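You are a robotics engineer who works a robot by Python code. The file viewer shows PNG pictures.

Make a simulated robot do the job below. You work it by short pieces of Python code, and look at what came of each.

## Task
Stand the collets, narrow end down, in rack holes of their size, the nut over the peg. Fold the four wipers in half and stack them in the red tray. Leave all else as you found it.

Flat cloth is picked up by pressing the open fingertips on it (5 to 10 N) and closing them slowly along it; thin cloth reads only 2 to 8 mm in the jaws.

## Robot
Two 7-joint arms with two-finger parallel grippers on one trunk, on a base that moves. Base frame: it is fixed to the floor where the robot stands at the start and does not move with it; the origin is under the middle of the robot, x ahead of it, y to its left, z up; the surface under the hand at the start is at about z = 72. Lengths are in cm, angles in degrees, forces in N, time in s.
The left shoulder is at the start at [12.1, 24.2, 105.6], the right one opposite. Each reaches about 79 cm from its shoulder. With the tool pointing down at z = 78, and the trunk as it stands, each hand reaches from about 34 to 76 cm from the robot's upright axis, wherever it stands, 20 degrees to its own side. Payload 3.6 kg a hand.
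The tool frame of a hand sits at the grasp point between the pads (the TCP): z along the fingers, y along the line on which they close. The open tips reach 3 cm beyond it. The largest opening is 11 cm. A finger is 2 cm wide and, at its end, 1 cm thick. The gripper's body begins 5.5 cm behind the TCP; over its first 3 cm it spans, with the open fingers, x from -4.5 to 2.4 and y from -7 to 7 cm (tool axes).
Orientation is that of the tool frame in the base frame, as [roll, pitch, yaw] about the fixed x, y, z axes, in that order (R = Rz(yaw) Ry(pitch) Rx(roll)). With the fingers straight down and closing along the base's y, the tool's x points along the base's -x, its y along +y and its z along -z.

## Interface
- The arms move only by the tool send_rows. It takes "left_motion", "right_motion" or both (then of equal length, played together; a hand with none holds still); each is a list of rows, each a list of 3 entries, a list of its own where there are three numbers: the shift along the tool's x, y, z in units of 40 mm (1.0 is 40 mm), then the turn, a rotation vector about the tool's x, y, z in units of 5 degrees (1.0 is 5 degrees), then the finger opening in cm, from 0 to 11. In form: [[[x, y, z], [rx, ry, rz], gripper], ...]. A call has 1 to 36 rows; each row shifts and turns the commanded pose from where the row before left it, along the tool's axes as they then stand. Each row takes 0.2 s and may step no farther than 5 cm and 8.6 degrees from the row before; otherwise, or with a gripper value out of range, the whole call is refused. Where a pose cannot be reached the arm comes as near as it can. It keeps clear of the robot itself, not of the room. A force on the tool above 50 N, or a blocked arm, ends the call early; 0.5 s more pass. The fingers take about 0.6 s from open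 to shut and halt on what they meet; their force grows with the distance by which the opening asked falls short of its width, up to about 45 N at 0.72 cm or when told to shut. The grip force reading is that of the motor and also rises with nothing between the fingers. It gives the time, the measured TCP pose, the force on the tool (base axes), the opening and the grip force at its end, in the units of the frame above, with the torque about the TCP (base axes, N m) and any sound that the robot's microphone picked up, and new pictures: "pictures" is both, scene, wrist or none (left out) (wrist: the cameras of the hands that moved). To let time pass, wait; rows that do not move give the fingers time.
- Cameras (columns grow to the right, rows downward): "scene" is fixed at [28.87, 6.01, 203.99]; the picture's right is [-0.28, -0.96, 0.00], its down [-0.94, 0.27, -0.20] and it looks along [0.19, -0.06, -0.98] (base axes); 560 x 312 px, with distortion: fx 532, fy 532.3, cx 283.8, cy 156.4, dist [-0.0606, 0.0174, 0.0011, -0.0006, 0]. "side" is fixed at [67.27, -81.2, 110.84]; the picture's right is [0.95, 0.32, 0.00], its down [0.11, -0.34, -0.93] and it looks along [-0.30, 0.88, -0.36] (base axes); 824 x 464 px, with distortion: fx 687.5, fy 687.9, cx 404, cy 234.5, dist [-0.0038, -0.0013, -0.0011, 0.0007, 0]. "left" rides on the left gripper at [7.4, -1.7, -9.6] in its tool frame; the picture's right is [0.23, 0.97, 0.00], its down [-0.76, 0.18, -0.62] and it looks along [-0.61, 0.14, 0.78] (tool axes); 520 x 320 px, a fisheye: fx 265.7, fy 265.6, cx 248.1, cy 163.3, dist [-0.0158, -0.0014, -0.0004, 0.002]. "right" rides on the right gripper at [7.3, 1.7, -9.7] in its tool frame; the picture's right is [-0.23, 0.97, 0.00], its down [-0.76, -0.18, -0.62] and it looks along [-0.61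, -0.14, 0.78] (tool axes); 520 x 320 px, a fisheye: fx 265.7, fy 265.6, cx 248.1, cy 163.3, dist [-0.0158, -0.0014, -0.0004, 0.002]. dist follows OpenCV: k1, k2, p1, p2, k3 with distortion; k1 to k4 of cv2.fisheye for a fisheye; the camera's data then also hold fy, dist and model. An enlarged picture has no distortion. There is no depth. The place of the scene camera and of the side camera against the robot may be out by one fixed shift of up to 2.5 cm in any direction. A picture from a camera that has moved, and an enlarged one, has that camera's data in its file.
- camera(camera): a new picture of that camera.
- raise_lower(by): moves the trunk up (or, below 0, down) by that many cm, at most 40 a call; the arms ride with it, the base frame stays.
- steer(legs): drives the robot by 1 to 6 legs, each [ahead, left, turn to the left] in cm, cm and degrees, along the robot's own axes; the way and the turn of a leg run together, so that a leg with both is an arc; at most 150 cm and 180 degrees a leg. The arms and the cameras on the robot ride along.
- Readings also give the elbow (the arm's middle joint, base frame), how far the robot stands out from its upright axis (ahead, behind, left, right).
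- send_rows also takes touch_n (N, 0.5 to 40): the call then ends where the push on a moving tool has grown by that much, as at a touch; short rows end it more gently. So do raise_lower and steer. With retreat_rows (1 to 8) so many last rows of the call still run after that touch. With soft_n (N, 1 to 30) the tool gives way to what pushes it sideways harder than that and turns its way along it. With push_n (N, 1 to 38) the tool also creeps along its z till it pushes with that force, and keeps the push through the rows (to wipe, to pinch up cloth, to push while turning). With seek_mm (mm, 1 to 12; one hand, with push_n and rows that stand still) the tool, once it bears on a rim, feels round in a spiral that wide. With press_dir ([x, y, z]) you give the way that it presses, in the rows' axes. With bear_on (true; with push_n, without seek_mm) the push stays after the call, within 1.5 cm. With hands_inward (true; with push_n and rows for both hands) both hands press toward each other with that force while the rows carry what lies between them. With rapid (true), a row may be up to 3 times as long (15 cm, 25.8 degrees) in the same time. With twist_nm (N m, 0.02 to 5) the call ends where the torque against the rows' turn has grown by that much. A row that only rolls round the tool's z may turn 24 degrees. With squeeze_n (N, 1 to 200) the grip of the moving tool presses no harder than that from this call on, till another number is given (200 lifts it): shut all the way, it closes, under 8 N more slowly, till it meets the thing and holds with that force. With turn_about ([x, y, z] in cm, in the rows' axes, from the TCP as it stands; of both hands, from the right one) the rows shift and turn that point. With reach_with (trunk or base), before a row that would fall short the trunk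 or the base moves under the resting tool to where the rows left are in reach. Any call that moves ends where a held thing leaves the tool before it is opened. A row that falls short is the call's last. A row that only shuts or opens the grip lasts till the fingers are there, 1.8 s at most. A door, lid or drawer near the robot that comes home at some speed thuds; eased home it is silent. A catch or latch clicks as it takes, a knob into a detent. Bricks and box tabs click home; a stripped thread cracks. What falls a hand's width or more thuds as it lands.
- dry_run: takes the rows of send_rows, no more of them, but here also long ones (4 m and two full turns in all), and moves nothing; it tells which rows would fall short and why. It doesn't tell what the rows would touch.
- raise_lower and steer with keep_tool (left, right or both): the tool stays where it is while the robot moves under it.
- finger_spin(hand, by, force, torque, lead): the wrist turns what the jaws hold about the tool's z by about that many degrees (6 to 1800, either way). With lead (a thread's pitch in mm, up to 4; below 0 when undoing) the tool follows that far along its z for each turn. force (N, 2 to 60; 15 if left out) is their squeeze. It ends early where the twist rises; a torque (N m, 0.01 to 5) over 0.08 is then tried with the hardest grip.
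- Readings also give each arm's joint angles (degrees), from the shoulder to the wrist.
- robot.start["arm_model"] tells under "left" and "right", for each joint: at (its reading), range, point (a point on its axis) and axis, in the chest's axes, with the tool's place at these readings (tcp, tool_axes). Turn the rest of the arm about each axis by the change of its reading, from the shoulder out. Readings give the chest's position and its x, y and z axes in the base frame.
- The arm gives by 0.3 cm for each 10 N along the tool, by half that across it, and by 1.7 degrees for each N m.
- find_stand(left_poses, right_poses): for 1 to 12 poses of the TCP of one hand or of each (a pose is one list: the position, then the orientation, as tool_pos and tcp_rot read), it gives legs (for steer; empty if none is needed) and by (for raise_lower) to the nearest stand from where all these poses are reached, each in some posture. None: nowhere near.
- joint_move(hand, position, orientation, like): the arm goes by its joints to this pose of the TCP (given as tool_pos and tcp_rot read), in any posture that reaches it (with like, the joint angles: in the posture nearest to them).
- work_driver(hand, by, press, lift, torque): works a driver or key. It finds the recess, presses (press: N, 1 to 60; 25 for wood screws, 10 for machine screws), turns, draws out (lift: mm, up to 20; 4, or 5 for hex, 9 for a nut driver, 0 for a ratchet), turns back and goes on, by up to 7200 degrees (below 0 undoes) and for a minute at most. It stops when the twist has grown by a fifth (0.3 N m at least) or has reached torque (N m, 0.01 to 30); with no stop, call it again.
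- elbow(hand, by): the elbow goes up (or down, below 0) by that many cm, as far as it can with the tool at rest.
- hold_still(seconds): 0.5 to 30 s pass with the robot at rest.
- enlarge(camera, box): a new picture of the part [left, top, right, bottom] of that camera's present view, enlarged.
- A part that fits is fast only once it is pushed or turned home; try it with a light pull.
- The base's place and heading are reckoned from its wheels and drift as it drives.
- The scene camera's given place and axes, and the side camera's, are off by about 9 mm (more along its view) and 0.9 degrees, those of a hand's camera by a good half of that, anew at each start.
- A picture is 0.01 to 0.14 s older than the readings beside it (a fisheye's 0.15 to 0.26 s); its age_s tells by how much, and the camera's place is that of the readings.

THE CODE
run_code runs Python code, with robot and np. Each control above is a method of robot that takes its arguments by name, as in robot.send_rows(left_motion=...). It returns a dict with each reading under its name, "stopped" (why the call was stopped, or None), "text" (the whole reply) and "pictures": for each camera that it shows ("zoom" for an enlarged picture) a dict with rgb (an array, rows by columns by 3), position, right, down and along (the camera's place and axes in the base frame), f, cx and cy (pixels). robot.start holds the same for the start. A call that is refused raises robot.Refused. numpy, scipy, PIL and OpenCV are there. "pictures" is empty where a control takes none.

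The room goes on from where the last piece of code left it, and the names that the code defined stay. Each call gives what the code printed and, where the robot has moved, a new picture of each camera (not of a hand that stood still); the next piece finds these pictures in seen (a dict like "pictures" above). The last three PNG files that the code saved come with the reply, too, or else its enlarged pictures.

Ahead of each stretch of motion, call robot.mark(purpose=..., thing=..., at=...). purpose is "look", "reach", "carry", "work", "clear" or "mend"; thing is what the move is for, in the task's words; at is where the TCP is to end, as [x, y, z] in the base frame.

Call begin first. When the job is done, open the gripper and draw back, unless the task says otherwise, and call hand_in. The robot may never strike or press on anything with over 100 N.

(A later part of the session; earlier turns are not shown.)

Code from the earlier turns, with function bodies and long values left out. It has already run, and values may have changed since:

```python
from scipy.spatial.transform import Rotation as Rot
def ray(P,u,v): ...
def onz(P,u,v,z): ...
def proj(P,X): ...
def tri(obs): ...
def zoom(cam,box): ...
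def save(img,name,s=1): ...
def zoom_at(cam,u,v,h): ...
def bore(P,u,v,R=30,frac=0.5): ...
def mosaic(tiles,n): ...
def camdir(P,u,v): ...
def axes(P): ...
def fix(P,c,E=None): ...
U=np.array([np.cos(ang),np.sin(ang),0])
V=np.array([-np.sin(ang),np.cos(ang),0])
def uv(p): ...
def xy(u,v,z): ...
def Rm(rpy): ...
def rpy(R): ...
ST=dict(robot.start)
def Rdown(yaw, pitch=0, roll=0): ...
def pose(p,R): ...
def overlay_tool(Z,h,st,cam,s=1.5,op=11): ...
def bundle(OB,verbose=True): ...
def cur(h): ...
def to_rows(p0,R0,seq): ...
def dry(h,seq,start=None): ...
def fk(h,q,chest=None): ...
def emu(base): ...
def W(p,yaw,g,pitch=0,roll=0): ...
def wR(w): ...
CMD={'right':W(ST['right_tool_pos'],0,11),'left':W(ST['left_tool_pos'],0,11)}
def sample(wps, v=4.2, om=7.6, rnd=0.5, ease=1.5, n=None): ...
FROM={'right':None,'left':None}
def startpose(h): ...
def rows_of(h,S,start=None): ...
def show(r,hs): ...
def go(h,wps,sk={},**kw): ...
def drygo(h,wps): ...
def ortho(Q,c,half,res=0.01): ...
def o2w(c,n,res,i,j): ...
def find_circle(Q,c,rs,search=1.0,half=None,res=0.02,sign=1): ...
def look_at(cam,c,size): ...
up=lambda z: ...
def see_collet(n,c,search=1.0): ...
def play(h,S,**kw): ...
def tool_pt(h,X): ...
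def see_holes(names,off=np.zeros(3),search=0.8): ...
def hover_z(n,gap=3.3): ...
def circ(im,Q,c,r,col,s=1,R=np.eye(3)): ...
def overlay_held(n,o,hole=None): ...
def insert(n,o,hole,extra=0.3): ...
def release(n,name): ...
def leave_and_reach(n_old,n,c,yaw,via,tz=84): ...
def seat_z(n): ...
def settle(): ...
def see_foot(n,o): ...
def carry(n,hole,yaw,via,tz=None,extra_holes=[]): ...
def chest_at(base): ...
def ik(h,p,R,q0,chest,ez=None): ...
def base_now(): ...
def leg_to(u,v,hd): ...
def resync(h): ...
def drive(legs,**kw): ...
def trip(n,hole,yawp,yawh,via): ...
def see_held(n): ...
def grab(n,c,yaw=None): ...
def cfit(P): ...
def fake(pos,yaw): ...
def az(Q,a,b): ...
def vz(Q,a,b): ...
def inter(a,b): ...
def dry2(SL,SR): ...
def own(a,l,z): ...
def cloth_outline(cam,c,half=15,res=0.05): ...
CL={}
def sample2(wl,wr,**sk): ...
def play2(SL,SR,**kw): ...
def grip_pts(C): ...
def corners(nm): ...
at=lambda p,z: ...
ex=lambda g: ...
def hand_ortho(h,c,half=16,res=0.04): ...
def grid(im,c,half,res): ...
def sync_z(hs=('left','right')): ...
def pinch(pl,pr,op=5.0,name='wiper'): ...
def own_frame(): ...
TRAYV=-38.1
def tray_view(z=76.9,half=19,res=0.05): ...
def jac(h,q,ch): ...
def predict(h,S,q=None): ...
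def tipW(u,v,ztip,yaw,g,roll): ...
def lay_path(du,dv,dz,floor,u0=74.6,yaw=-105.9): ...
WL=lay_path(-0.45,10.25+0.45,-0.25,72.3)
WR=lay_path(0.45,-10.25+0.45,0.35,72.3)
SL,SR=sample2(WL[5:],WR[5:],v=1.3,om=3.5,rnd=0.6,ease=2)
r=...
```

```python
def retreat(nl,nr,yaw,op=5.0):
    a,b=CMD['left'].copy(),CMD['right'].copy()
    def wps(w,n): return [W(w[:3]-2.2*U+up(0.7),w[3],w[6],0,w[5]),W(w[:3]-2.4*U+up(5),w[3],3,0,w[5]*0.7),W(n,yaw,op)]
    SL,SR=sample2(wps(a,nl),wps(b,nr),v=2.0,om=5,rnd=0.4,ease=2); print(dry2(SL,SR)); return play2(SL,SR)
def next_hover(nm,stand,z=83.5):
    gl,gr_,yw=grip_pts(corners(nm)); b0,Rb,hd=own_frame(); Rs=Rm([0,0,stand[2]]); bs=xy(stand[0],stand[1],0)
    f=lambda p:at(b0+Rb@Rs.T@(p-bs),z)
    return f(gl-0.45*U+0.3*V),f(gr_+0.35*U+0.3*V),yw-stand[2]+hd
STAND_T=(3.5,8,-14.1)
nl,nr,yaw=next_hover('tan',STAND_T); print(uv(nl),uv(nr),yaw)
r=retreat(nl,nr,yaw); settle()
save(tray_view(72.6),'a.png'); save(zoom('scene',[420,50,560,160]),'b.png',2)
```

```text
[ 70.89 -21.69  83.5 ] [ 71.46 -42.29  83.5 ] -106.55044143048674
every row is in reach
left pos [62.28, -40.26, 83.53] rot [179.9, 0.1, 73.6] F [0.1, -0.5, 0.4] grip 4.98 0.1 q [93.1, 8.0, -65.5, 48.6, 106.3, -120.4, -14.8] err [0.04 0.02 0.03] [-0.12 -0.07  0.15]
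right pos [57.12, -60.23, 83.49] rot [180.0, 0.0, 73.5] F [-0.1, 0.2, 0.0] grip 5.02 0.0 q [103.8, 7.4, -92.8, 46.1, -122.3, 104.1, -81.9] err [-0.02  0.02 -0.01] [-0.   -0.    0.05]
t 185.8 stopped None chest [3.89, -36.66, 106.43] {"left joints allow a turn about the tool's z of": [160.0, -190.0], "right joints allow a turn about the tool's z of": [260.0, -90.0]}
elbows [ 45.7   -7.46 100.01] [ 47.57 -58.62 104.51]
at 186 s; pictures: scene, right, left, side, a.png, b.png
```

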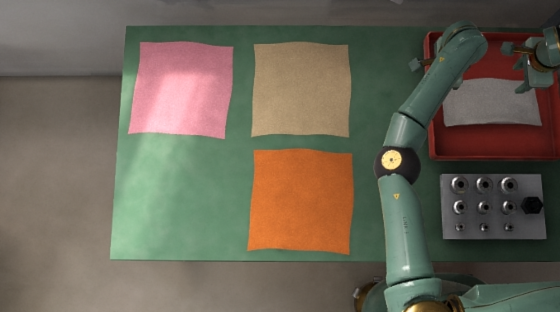

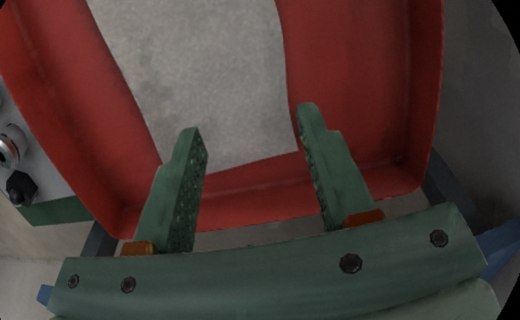

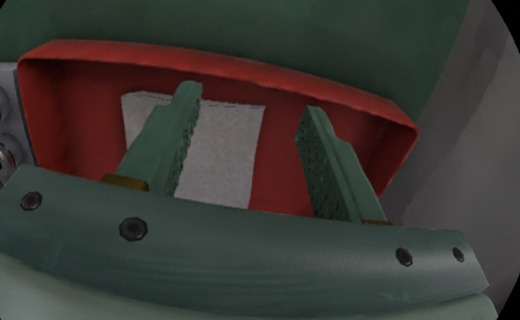

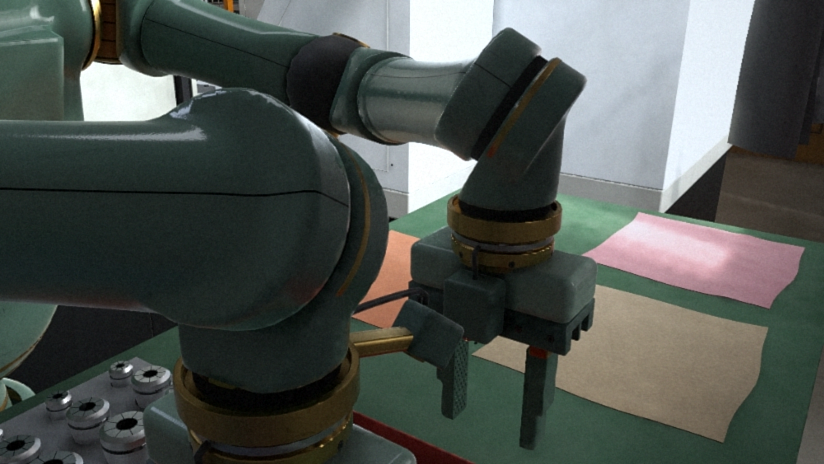

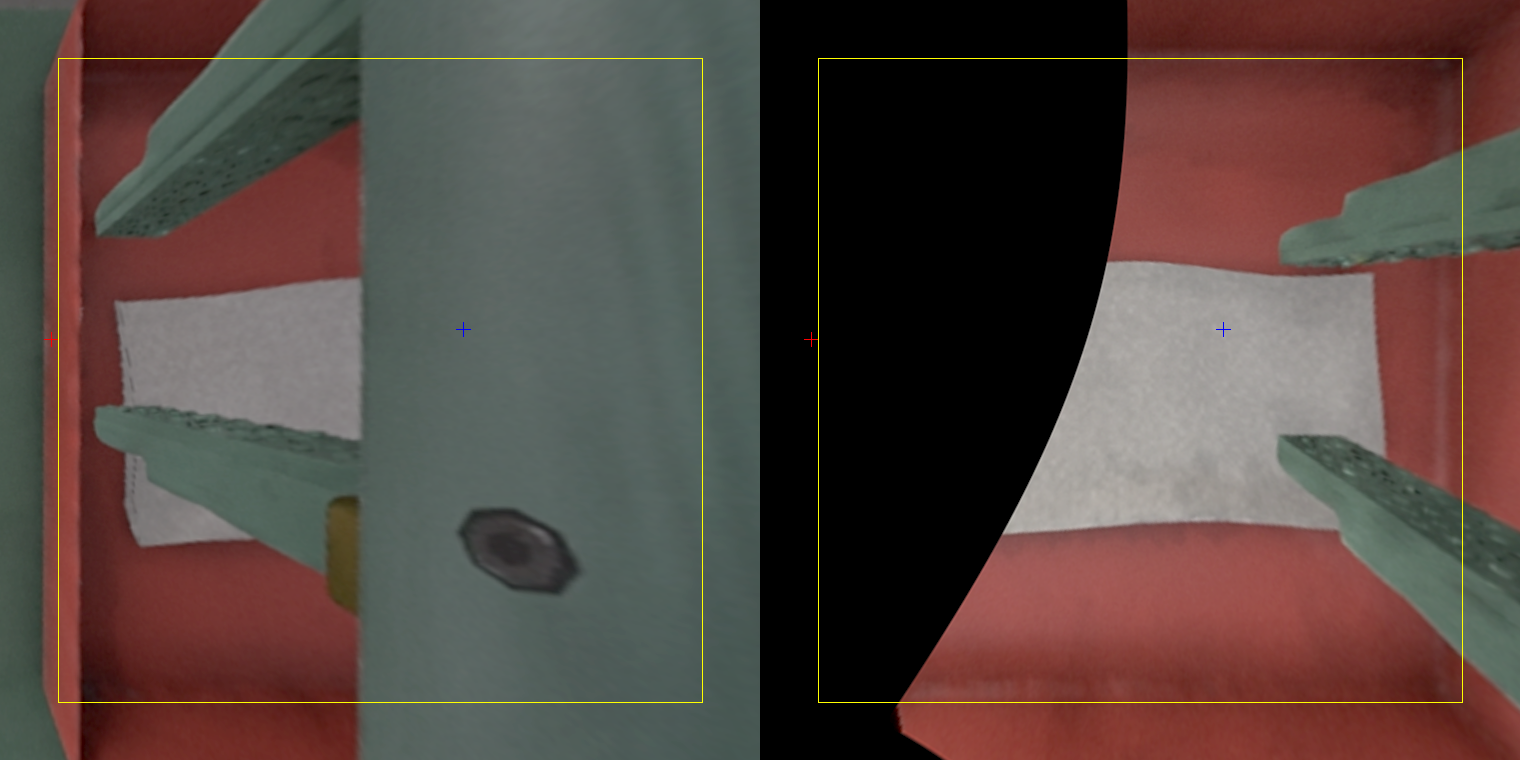

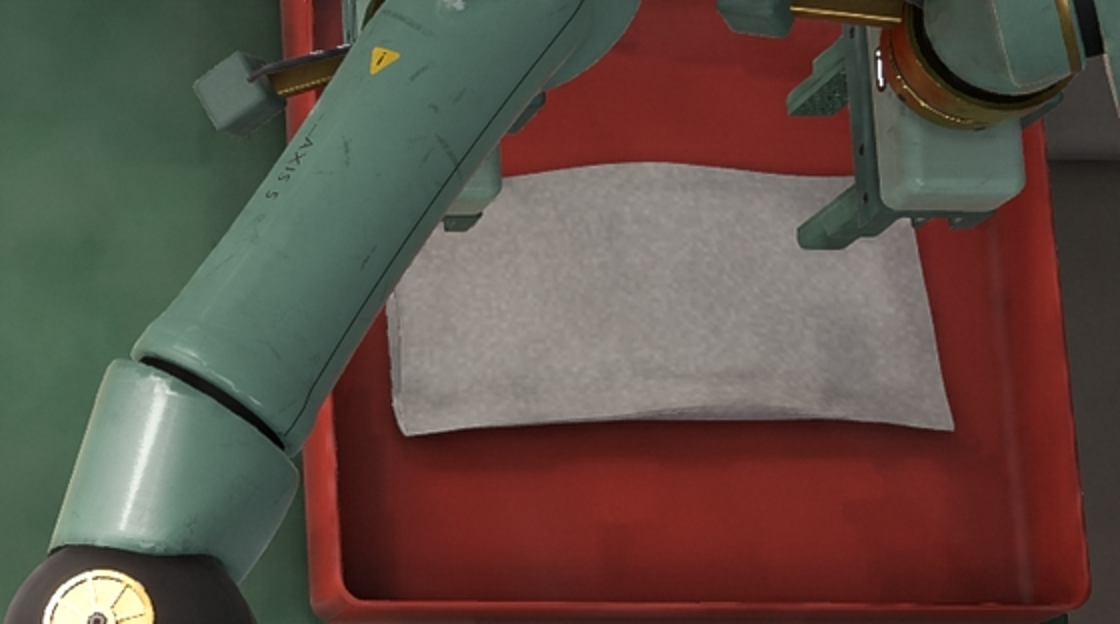

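```python
robot.mark(purpose='reach',thing='tan wiper',at=[float(x) for x in at(grip_pts(corners('tan'))[1],75.2)])
b0,Rb,hd=own_frame(); lg=leg_to(STAND_T[0],STAND_T[1],hd); print(lg)
r=drive([lg]); settle()
c=CL['tan']
save(np.hstack([grid(hand_ortho(h,c),c,16,0.04) for h in('left','right')]),'a.png'); print(uv(cur('left')[0]),uv(cur('right')[0]))
```

```text
[0.9882208982288058, 42.43886138880333, 0.0]
left pos [73.94, 0.94, 83.47] rot [179.8, 0.1, 73.4] F [0.1, -0.2, 0.3] grip 4.98 0.0 q [93.0, 8.0, -65.6, 48.7, 106.2, -120.3, -14.7] err [0. 0. 0.] [-0.15 -0.16 -0.  ]
right pos [68.77, -18.99, 83.5] rot [179.9, 0.0, 73.3] F [0.4, 0.8, -0.1] grip 5.02 0.0 q [103.8, 7.5, -92.7, 46.3, -122.3, 104.0, -81.7] err [0. 0. 0.] [-0.03 -0.1  -0.  ]
t 189.2 stopped None chest [15.59, 4.81, 106.44] {}
[5.81, 7.14, -15.0] [73.0, 31.0, 34.0, 32.0]
[70.89 21.1  83.48] [71.29  0.49 83.48]
at 190 s; pictures: scene, right, left, side, a.png
```

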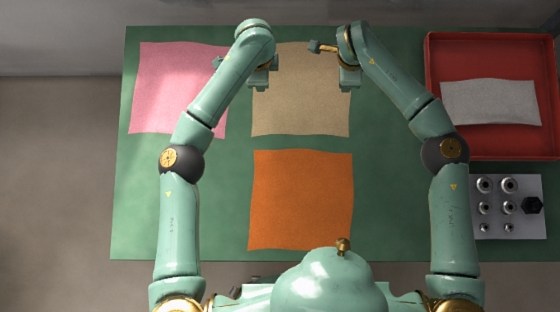

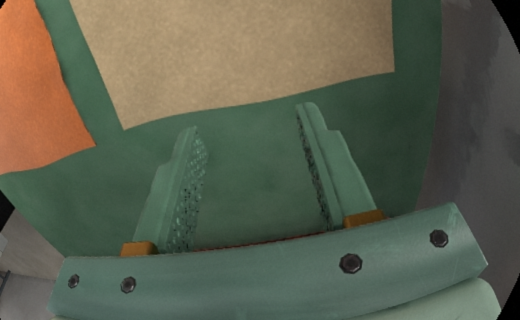

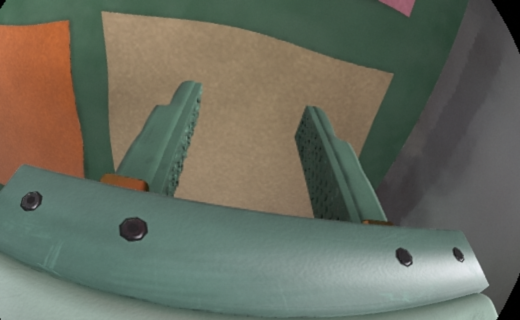

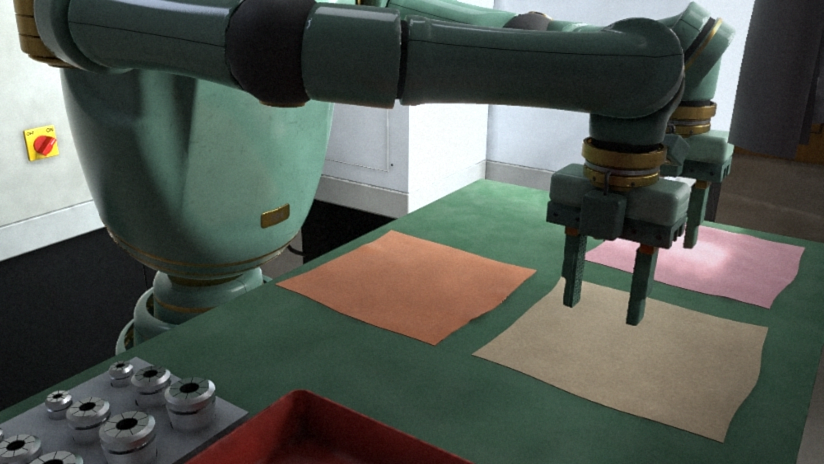

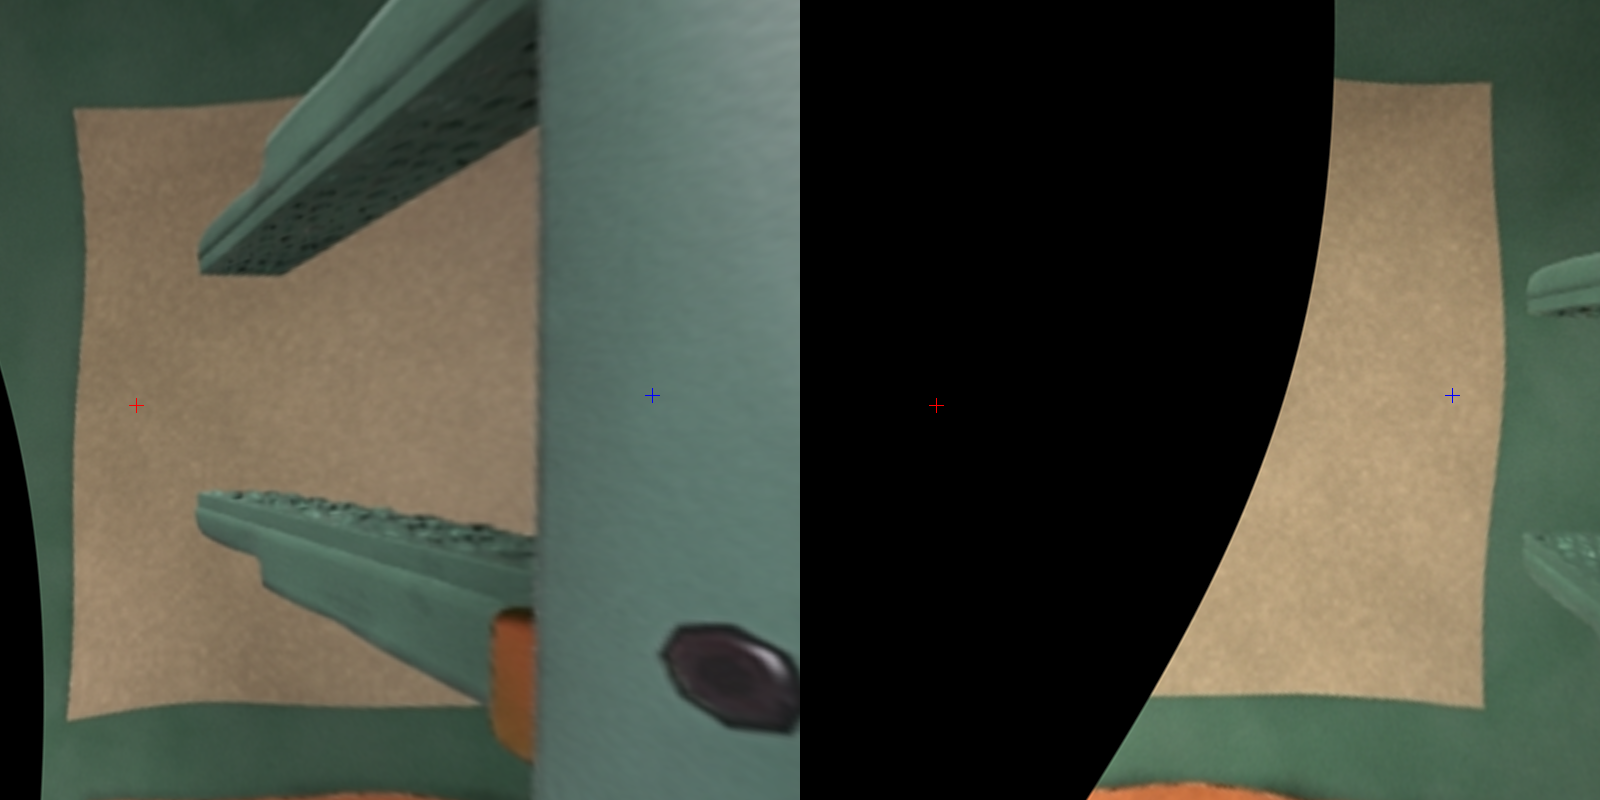

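```python
def pinch(pl,pr,op=5.0,name='wiper',yaw=None):
    a,b=CMD['left'].copy(),CMD['right'].copy()
    if yaw is not None: a[3]=b[3]=yaw
    SL,SR=sample2([W(pl+up(2),a[3],op),W(pl,a[3],op)],[W(pr+up(2),b[3],op),W(pr,b[3],op)],v=2.2,ease=1.5)
    r=play2(SL,SR)
    robot.mark(purpose='work',thing=name,at=[float(x) for x in pr-up(0.3)])
    r=play2([CMD['left']]*5,[CMD['right']]*5,push_n=8); print(r['left_moment'],r['right_moment'])
    if min(r['left_wrist_force'][2],r['right_wrist_force'][2])<5.5: return r
    gs=[4.3,3.6,2.9,2.2,1.5,0,0]
    r=play2(np.array([W(pl,a[3],g) for g in gs]),np.array([W(pr,b[3],g) for g in gs]),push_n=8)
    for h in('left','right'):
        CMD[h][2]=r[h+'_tool_pos'][2]-0.2
        FROM[h]=cur(h) if r['stopped'] else (CMD[h][:3].copy(),wR(CMD[h]))
    return r
pl=at(CMD['left'][:3]-0.22*U+0.45*V,75.25); pr=at(CMD['right'][:3]-0.05*U+0.6*V,75.55)
r=pinch(pl,pr,name='tan wiper')
save(zoom('side',[470,230,800,450]),'b.png',1.5)
save(np.hstack([grid(hand_ortho(h,c),c,16,0.04) for h in('left','right')]),'a.png')
```

```text
left pos [73.87, 1.35, 75.27] rot [179.8, 0.0, 73.3] F [0.0, -0.1, 0.2] grip 4.98 0.1 q [85.8, 6.5, -66.2, 43.7, 95.4, -108.1, -24.3] err [ 0.02 -0.08  0.02] [-0.06 -0.19 -0.1 ]
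right pos [68.89, -18.42, 75.55] rot [179.9, 0.0, 73.2] F [0.0, 0.1, 0.0] grip 5.02 0.1 q [95.6, 3.1, -92.9, 37.9, -122.6, 95.2, -81.2] err [ 0.   -0.02  0.  ] [-0.03 -0.1  -0.1 ]
t 191.9 stopped None chest [15.58, 4.75, 106.42] {"left joints allow a turn about the tool's z of": [140.0, -200.0], "right joints allow a turn about the tool's z of": [260.0, -90.0]}
elbows [44.73 34.58 96.1 ] [ 46.76 -13.39 100.01]
left pos [73.87, 1.35, 74.81] rot [180.0, 0.1, 73.4] F [-0.3, -1.6, 7.4] grip 4.96 0.0 q [85.6, 5.7, -66.1, 41.7, 94.8, -107.1, -25.8] err [ 0.02 -0.08 -0.44] [-0.1   0.03 -0.  ]
right pos [68.83, -18.41, 75.28] rot [179.6, 0.1, 73.2] F [0.7, -0.8, 8.7] grip 5.02 0.1 q [95.2, 2.8, -93.0, 37.5, -122.7, 94.6, -81.0] err [-0.06 -0.01 -0.27] [-0.21 -0.35 -0.1 ]
t 193.2 stopped None chest [15.43, 4.74, 106.45] {'left_mean force': [0.16, -0.86, 5.21], 'right_mean force': [0.41, -0.5, 5.51], "left joints allow a turn about the tool's z of": [140.0, -200.0], "right joints allow a turn about the tool's z of": [260.0, -90.0]}
elbows [44.74 34.17 95.99] [ 46.74 -13.3   99.81]
[0.07, 0.15, 0.03] [-0.14, 0.04, -0.02]
left pos [73.86, 1.36, 74.81] rot [179.5, 0.3, 73.6] F [-1.6, -0.9, 6.8] grip 0.23 44.8 q [85.3, 6.2, -65.9, 42.9, 94.4, -106.8, -25.2] err [ 0.01 -0.07 -0.44] [-0.43 -0.39  0.2 ]
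right pos [68.85, -18.38, 75.28] rot [179.6, -0.1, 73.4] F [1.6, 0.2, 9.2] grip 0.21 44.4 q [95.2, 2.9, -93.0, 37.4, -122.5, 94.4, -81.2] err [-0.04  0.02 -0.27] [-0.02 -0.41  0.1 ]
t 196.3 stopped None chest [15.43, 4.77, 106.45] {'left_mean force': [-1.45, 0.07, 7.97], 'right_mean force': [0.65, -0.33, 7.81], "left joints allow a turn about the tool's z of": [140.0, -200.0], "right joints allow a turn about the tool's z of": [260.0, -90.0]}
elbows [44.68 34.47 95.91] [ 46.74 -13.3   99.81]
at 196 s; pictures: scene, right, left, side, b.png, a.png
```

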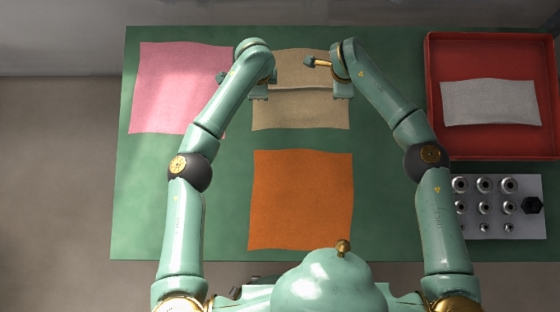

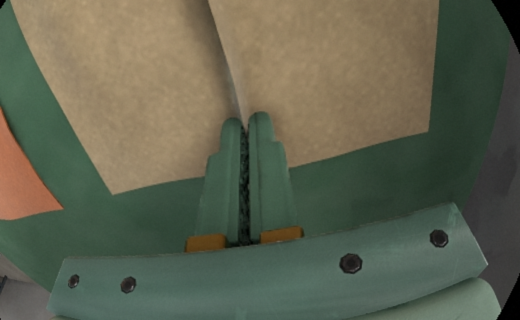

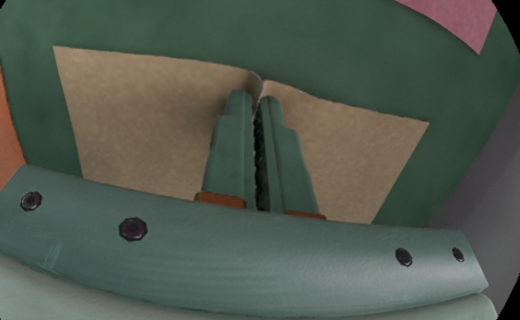

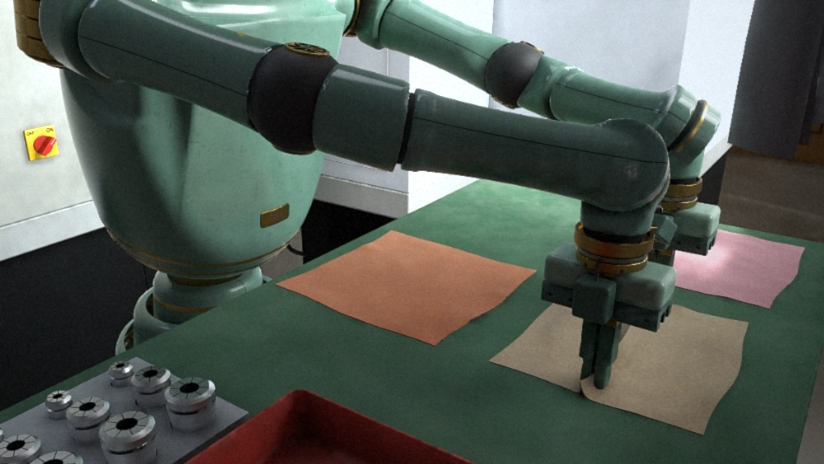

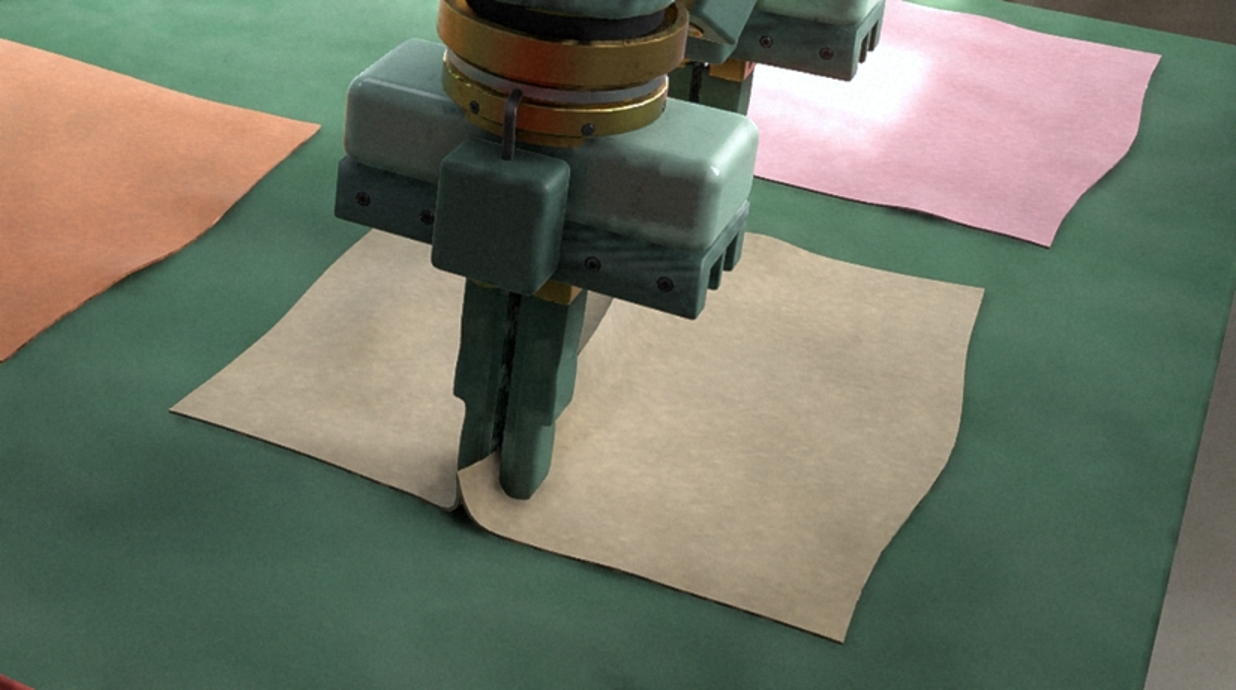

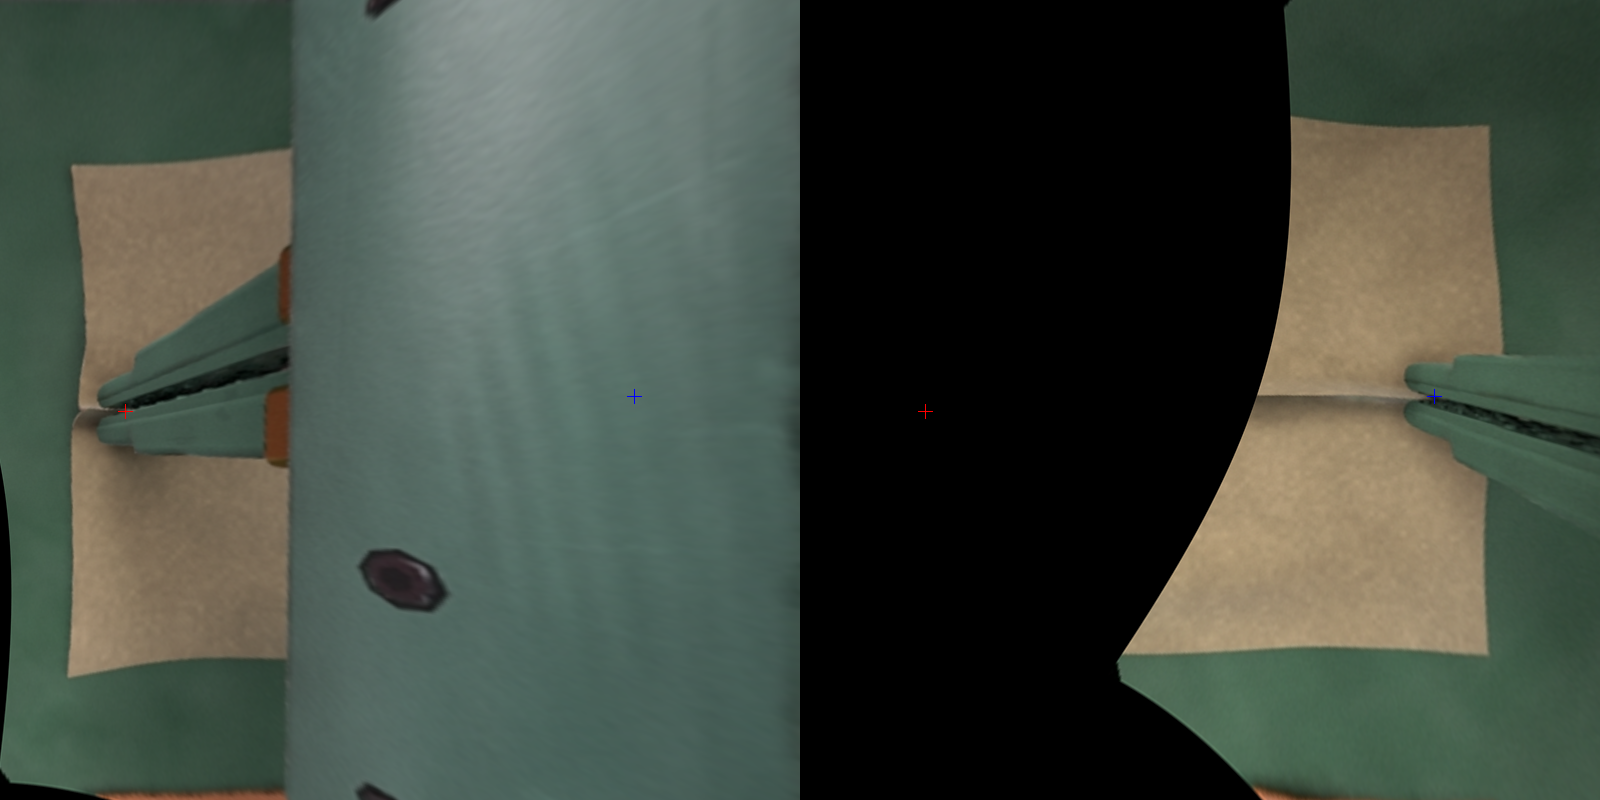

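```python
def lift_and_carry(name,floor,stand_uv=(3.3,-34)):
    a,b=CMD['left'].copy(),CMD['right'].copy()
    b0,Rb,hd=own_frame(); bs=xy(*stand_uv,0)
    sep=(a[:3]-b[:3])@V+0.15
    pl=xy(70-0.4,TRAYV+0.45+sep/2,93.1)-bs+b0; pr=xy(70+0.35,TRAYV+0.45-sep/2,93.5)-bs+b0
    SL,SR=sample2([W(a[:3]+up(14.5),a[3],0),W(pl,-105.9,0)],[W(b[:3]+up(14.5),b[3],0),W(pr,-105.9,0)],v=2.6,ease=2.5,rnd=0.8)
    t=dry2(SL,SR); print(t,len(SL)); assert t.startswith('every')
    robot.mark(purpose='carry',thing=name,at=[float(x) for x in xy(61.7,TRAYV-10,floor+4)])
    r=play2(SL,SR)
    save(zoom('side',[300,40,824,380]),'b.png',1.5)
    assert not r['stopped'] and min(r['left_grip_width'],r['right_grip_width'])>0.1
    r=drive([leg_to(*stand_uv,hd)]); settle()
    print(uv(np.array(r['right_elbow'])),uv(cur('left')[0]),uv(cur('right')[0]))
    save(tray_view(),'a.png'); return sep
sep=lift_and_carry('tan wiper',72.7)
```

```text
every row is in reach 11
left pos [71.06, -4.47, 92.88] rot [179.6, 0.4, 74.2] F [-0.4, -2.1, 0.0] grip 0.23 44.8 q [102.7, 0.7, -64.6, 46.1, 118.1, -132.5, -0.7] err [-0.08 -0.04 -0.22] [-0.49 -0.28  0.1 ]
right pos [66.19, -24.4, 93.28] rot [179.7, -0.2, 73.9] F [0.6, 2.1, -0.2] grip 0.21 45.2 q [115.6, 18.4, -95.8, 57.6, -117.7, 112.5, -86.5] err [-0.04  0.03 -0.22] [ 0.11 -0.34 -0.2 ]
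t 198.8 stopped None chest [15.57, 4.73, 106.44] {"left joints allow a turn about the tool's z of": [180.0, -200.0], "right joints allow a turn about the tool's z of": [270.0, -80.0]}
elbows [ 46.25  31.47 105.3 ] [ 46.32 -21.75 110.59]
left pos [59.57, -43.96, 92.87] rot [179.7, 0.1, 74.2] F [-0.4, -2.8, 0.1] grip 0.23 45.0 q [102.9, 0.4, -64.7, 45.5, 118.1, -132.8, -0.9] err [0. 0. 0.] [-0.18 -0.26  0.  ]
right pos [54.64, -63.88, 93.24] rot [179.8, -0.2, 73.9] F [0.8, 2.6, 0.0] grip 0.21 44.9 q [115.6, 18.5, -95.8, 57.7, -117.8, 112.5, -86.4] err [0. 0. 0.] [ 0.14 -0.25 -0.  ]
t 202.0 stopped None chest [4.03, -34.83, 106.42] {}
[-5.87, -32.21, -14.3] [72.0, 31.0, 31.0, 38.0]
[ 46.12 -62.99 110.6 ] [ 69.32 -25.97  92.89] [ 69.99 -46.45  93.28]
at 203 s; pictures: scene, right, left, side, b.png, a.png
```

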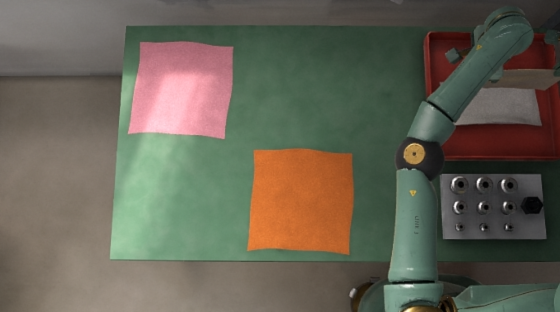

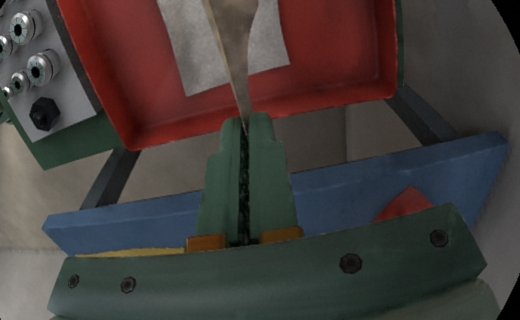

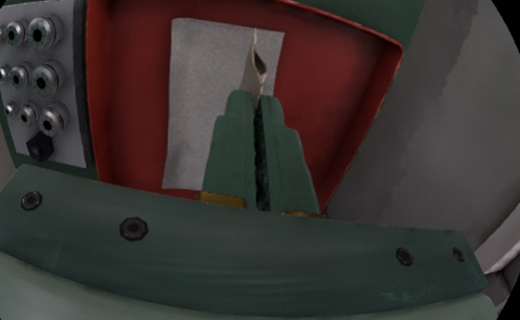

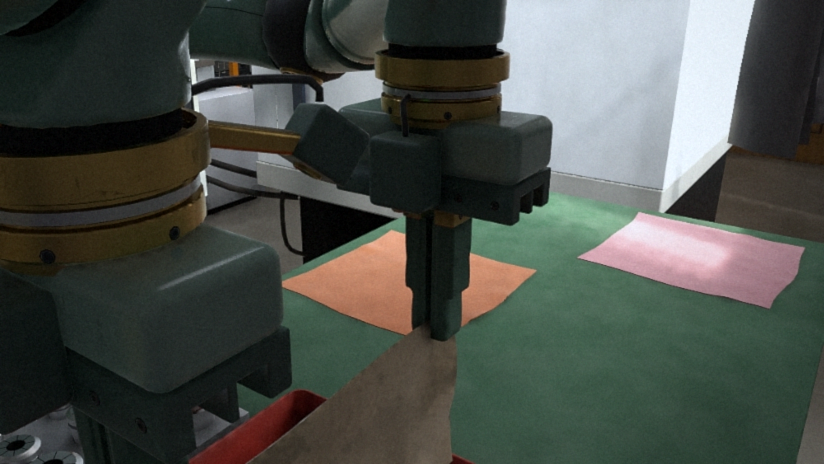

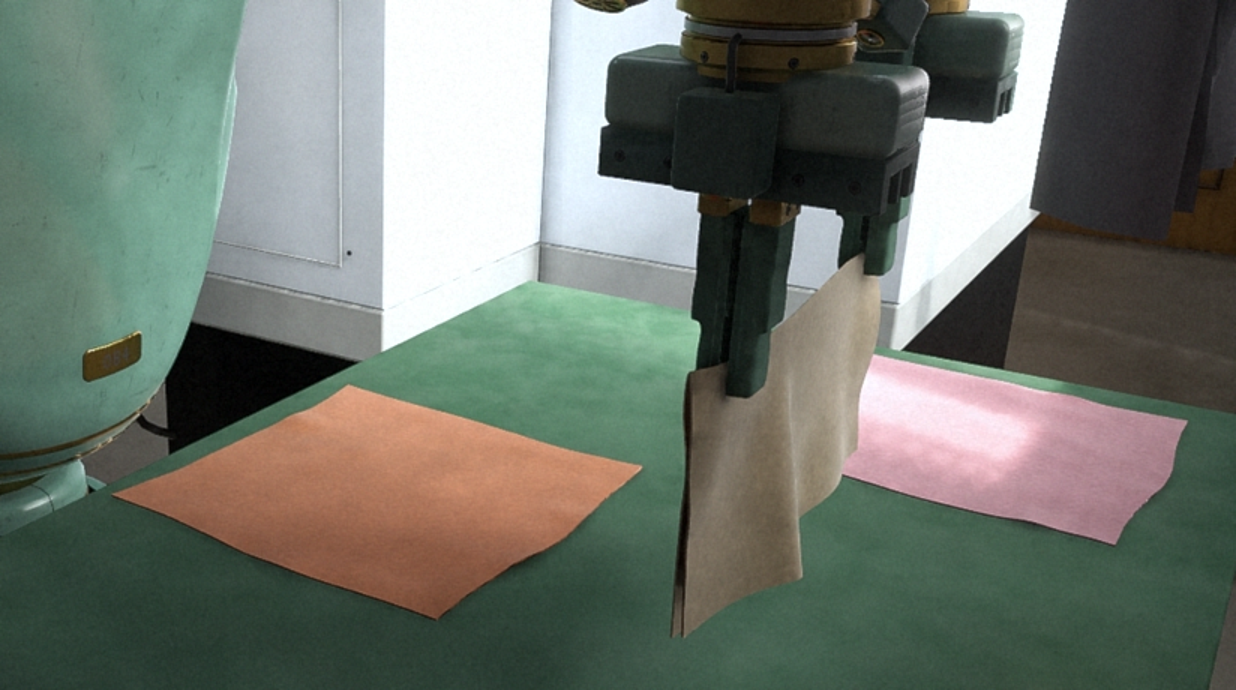

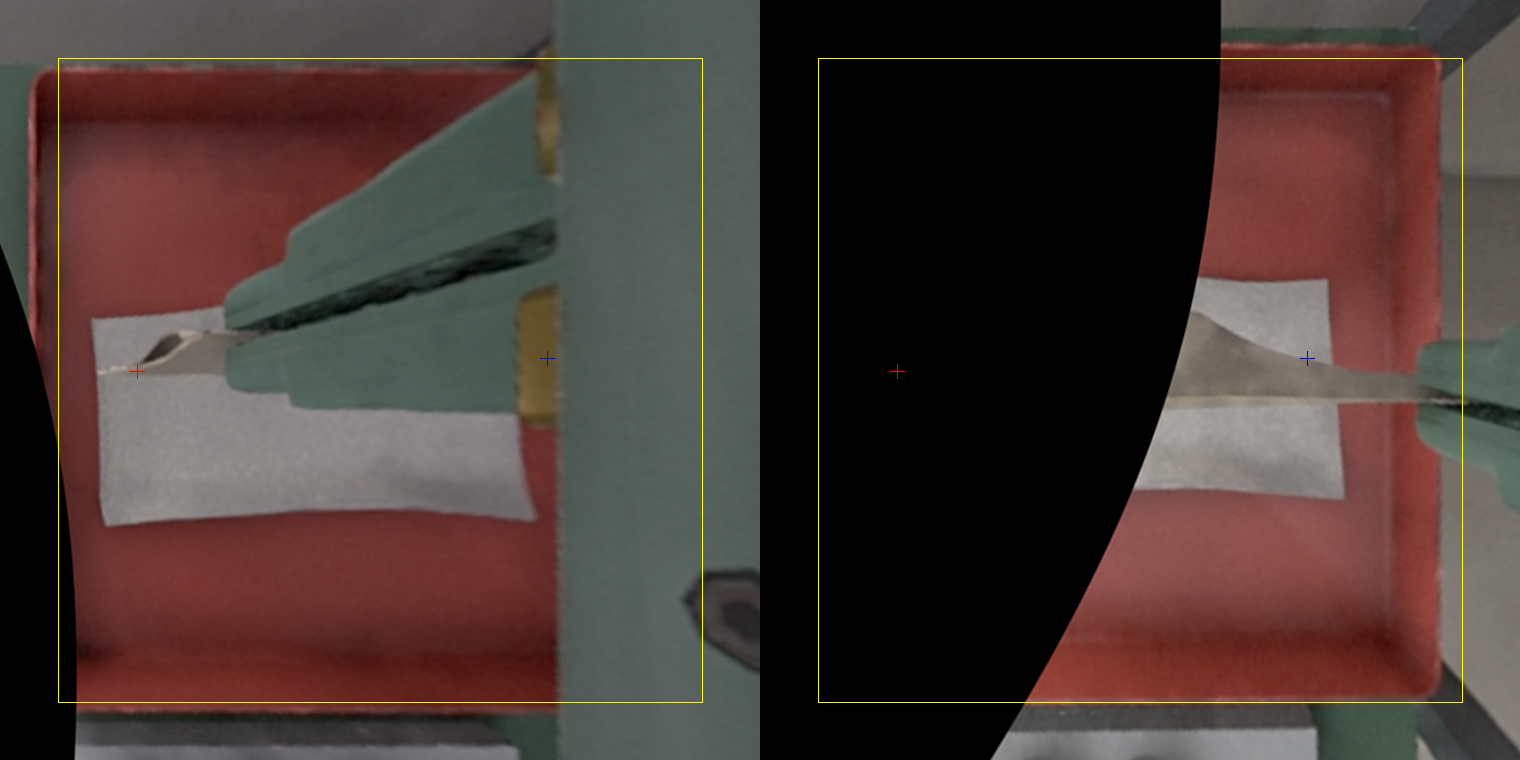

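```python
def lay(name,floor,dul,dur,dv,sep,u0=74.6):
    WL=lay_path(dul,sep/2+dv,-0.3,floor,u0); WR=lay_path(dur,-sep/2+dv,0.3,floor,u0)
    SL,SR=sample2(WL,WR,v=1.3,om=3.5,rnd=0.6,ease=2)
    t=dry2(SL,SR); e=predict('right',SR)[-1]; print(t,len(SL),e); assert t.startswith('every') and e[1][2]>96
    r=play2(SL,SR)
    save(tray_view(floor+0.3),'a.png'); return r
r=lay('tan wiper',72.7,-0.45,0.45,1.3,20.3)
save((255*(zoom('left',[150,10,400,170])['rgb']/255.)**0.6),'b.png',1.6)
```

```text
every row is in reach 21 (array([  95.53,   37.33,  -97.99,  105.18, -151.65,   84.91,  -37.08]), array([ 42.18, -72.57, 100.6 ]))
left pos [51.54, -42.46, 76.37] rot [155.0, 0.1, 74.2] F [0.4, -0.5, 0.3] grip 0.23 45.3 q [77.8, 18.9, -76.9, 96.4, 73.6, -106.2, 14.9] err [-0.   -0.07 -0.05] [-0.1   0.03  0.1 ]
right pos [46.86, -62.14, 76.98] rot [154.9, -0.3, 74.1] F [0.6, 0.7, 0.7] grip 0.21 45.2 q [95.9, 37.5, -98.5, 105.4, -151.4, 84.3, -36.5] err [ 0.02  0.02 -0.04] [ 0.26 -0.18 -0.  ]
t 207.1 stopped None chest [4.01, -34.83, 106.43] {"left joints allow a turn about the tool's z of": [190.0, -200.0], "right joints allow a turn about the tool's z of": [220.0, -170.0]}
elbows [41.64 -0.19 92.  ] [ 42.11 -72.63 100.8 ]
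at 207 s; pictures: scene, right, left, side, a.png, b.png
```

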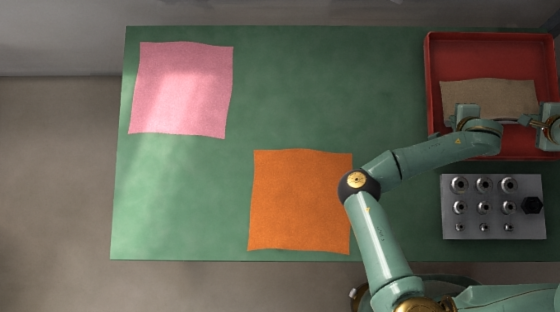

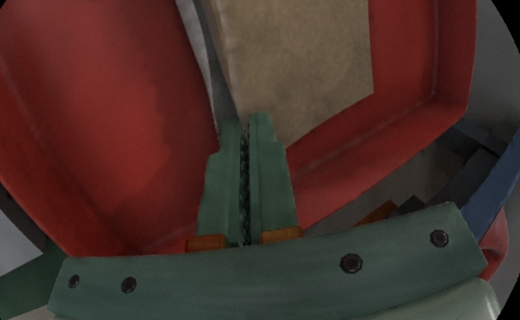

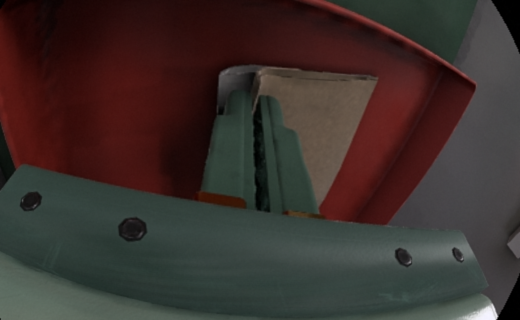

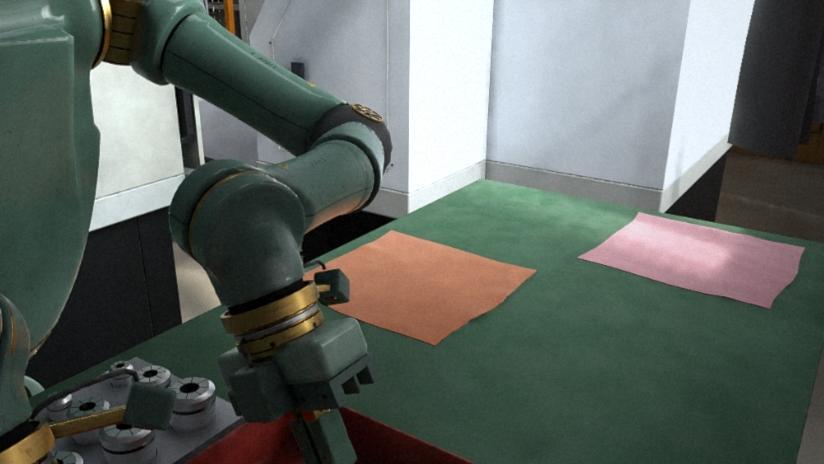

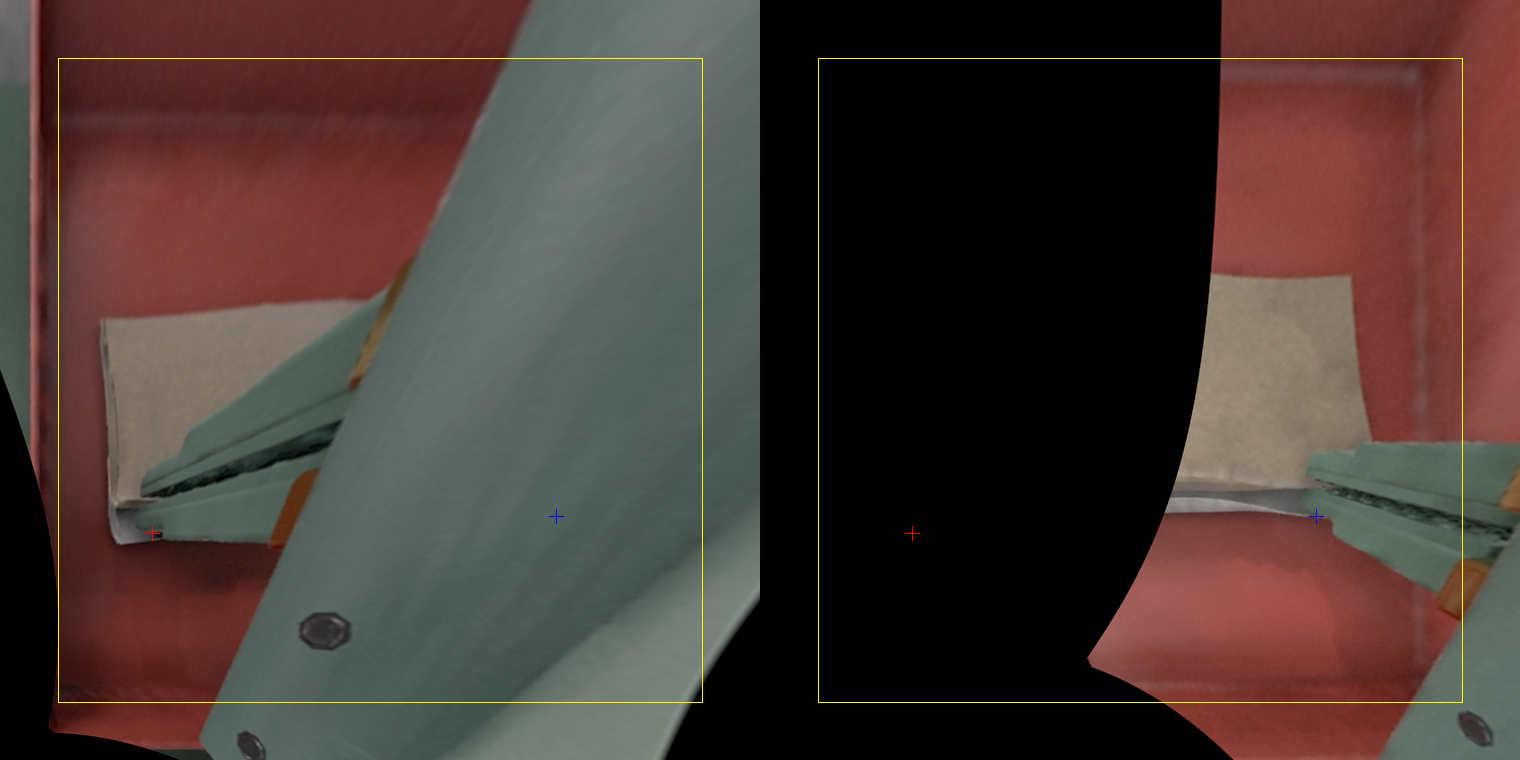

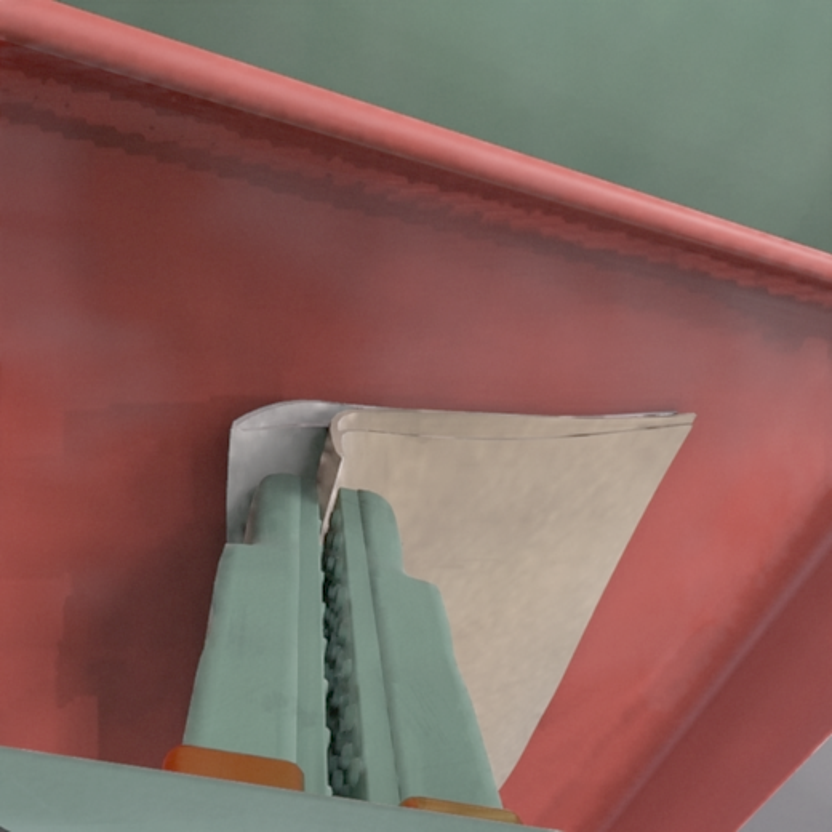

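```python
def let_go(name):
    a,b=CMD['left'].copy(),CMD['right'].copy()
    robot.mark(purpose='clear',thing=name,at=[float(x) for x in b[:3]+up(7)])
    for w in(a,b): w[6]=1.9; w[:3]+=up(0.25)-0.15*U
    return play2([a,a],[b,b])
r=let_go('tan wiper')
b0,Rb,hd=own_frame(); STAND_P=(3.7,38,hd)
nl,nr,yaw=next_hover('pink',STAND_P); print(uv(nl),uv(nr),yaw)
r=retreat(nl,nr,yaw); settle()
save(tray_view(73),'a.png'); save(zoom('scene',[420,50,560,160]),'b.png',2)
```

```text
left pos [51.39, -42.42, 76.62] rot [154.5, 0.1, 74.2] F [0.3, -0.3, 0.2] grip 1.94 0.2 q [77.9, 19.1, -76.9, 97.3, 73.5, -106.6, 15.6] err [-0.01 -0.07 -0.05] [-0.23 -0.45  0.1 ]
right pos [46.73, -62.14, 77.21] rot [155.0, -0.3, 74.0] F [0.5, 0.5, 0.6] grip 1.92 0.1 q [96.2, 37.7, -98.4, 105.9, -151.3, 84.7, -36.5] err [ 0.03 -0.02 -0.06] [ 0.29 -0.08 -0.1 ]
t 207.8 stopped None chest [4.0, -34.83, 106.43] {"left joints allow a turn about the tool's z of": [190.0, -200.0], "right joints allow a turn about the tool's z of": [220.0, -170.0]}
elbows [41.62 -0.11 92.1 ] [ 42.13 -72.74 100.91]
[ 70.96 -18.76  83.5 ] [ 70.59 -39.33  83.5 ] -109.17024268247654
every row is in reach
left pos [63.07, -37.6, 83.44] rot [179.6, 0.1, 70.6] F [0.1, -0.4, -0.1] grip 5.04 0.0 q [93.1, 9.1, -65.4, 48.3, 105.8, -119.7, -19.3] err [-0.04 -0.11 -0.06] [-0.23 -0.34 -0.23]
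right pos [57.17, -57.23, 83.5] rot [179.7, -0.1, 70.7] F [0.3, 0.2, -0.1] grip 4.92 0.0 q [105.0, 6.3, -95.7, 46.8, -118.7, 102.0, -76.6] err [ 0.06 -0.07  0.  ] [-0.   -0.32 -0.13]
t 211.5 stopped None chest [4.01, -34.82, 106.43] {"left joints allow a turn about the tool's z of": [150.0, -200.0], "right joints allow a turn about the tool's z of": [260.0, -90.0]}
elbows [ 45.36  -5.18 100.  ] [ 47.15 -56.33 105.  ]
at 212 s; pictures: scene, right, left, side, a.png, b.png
```

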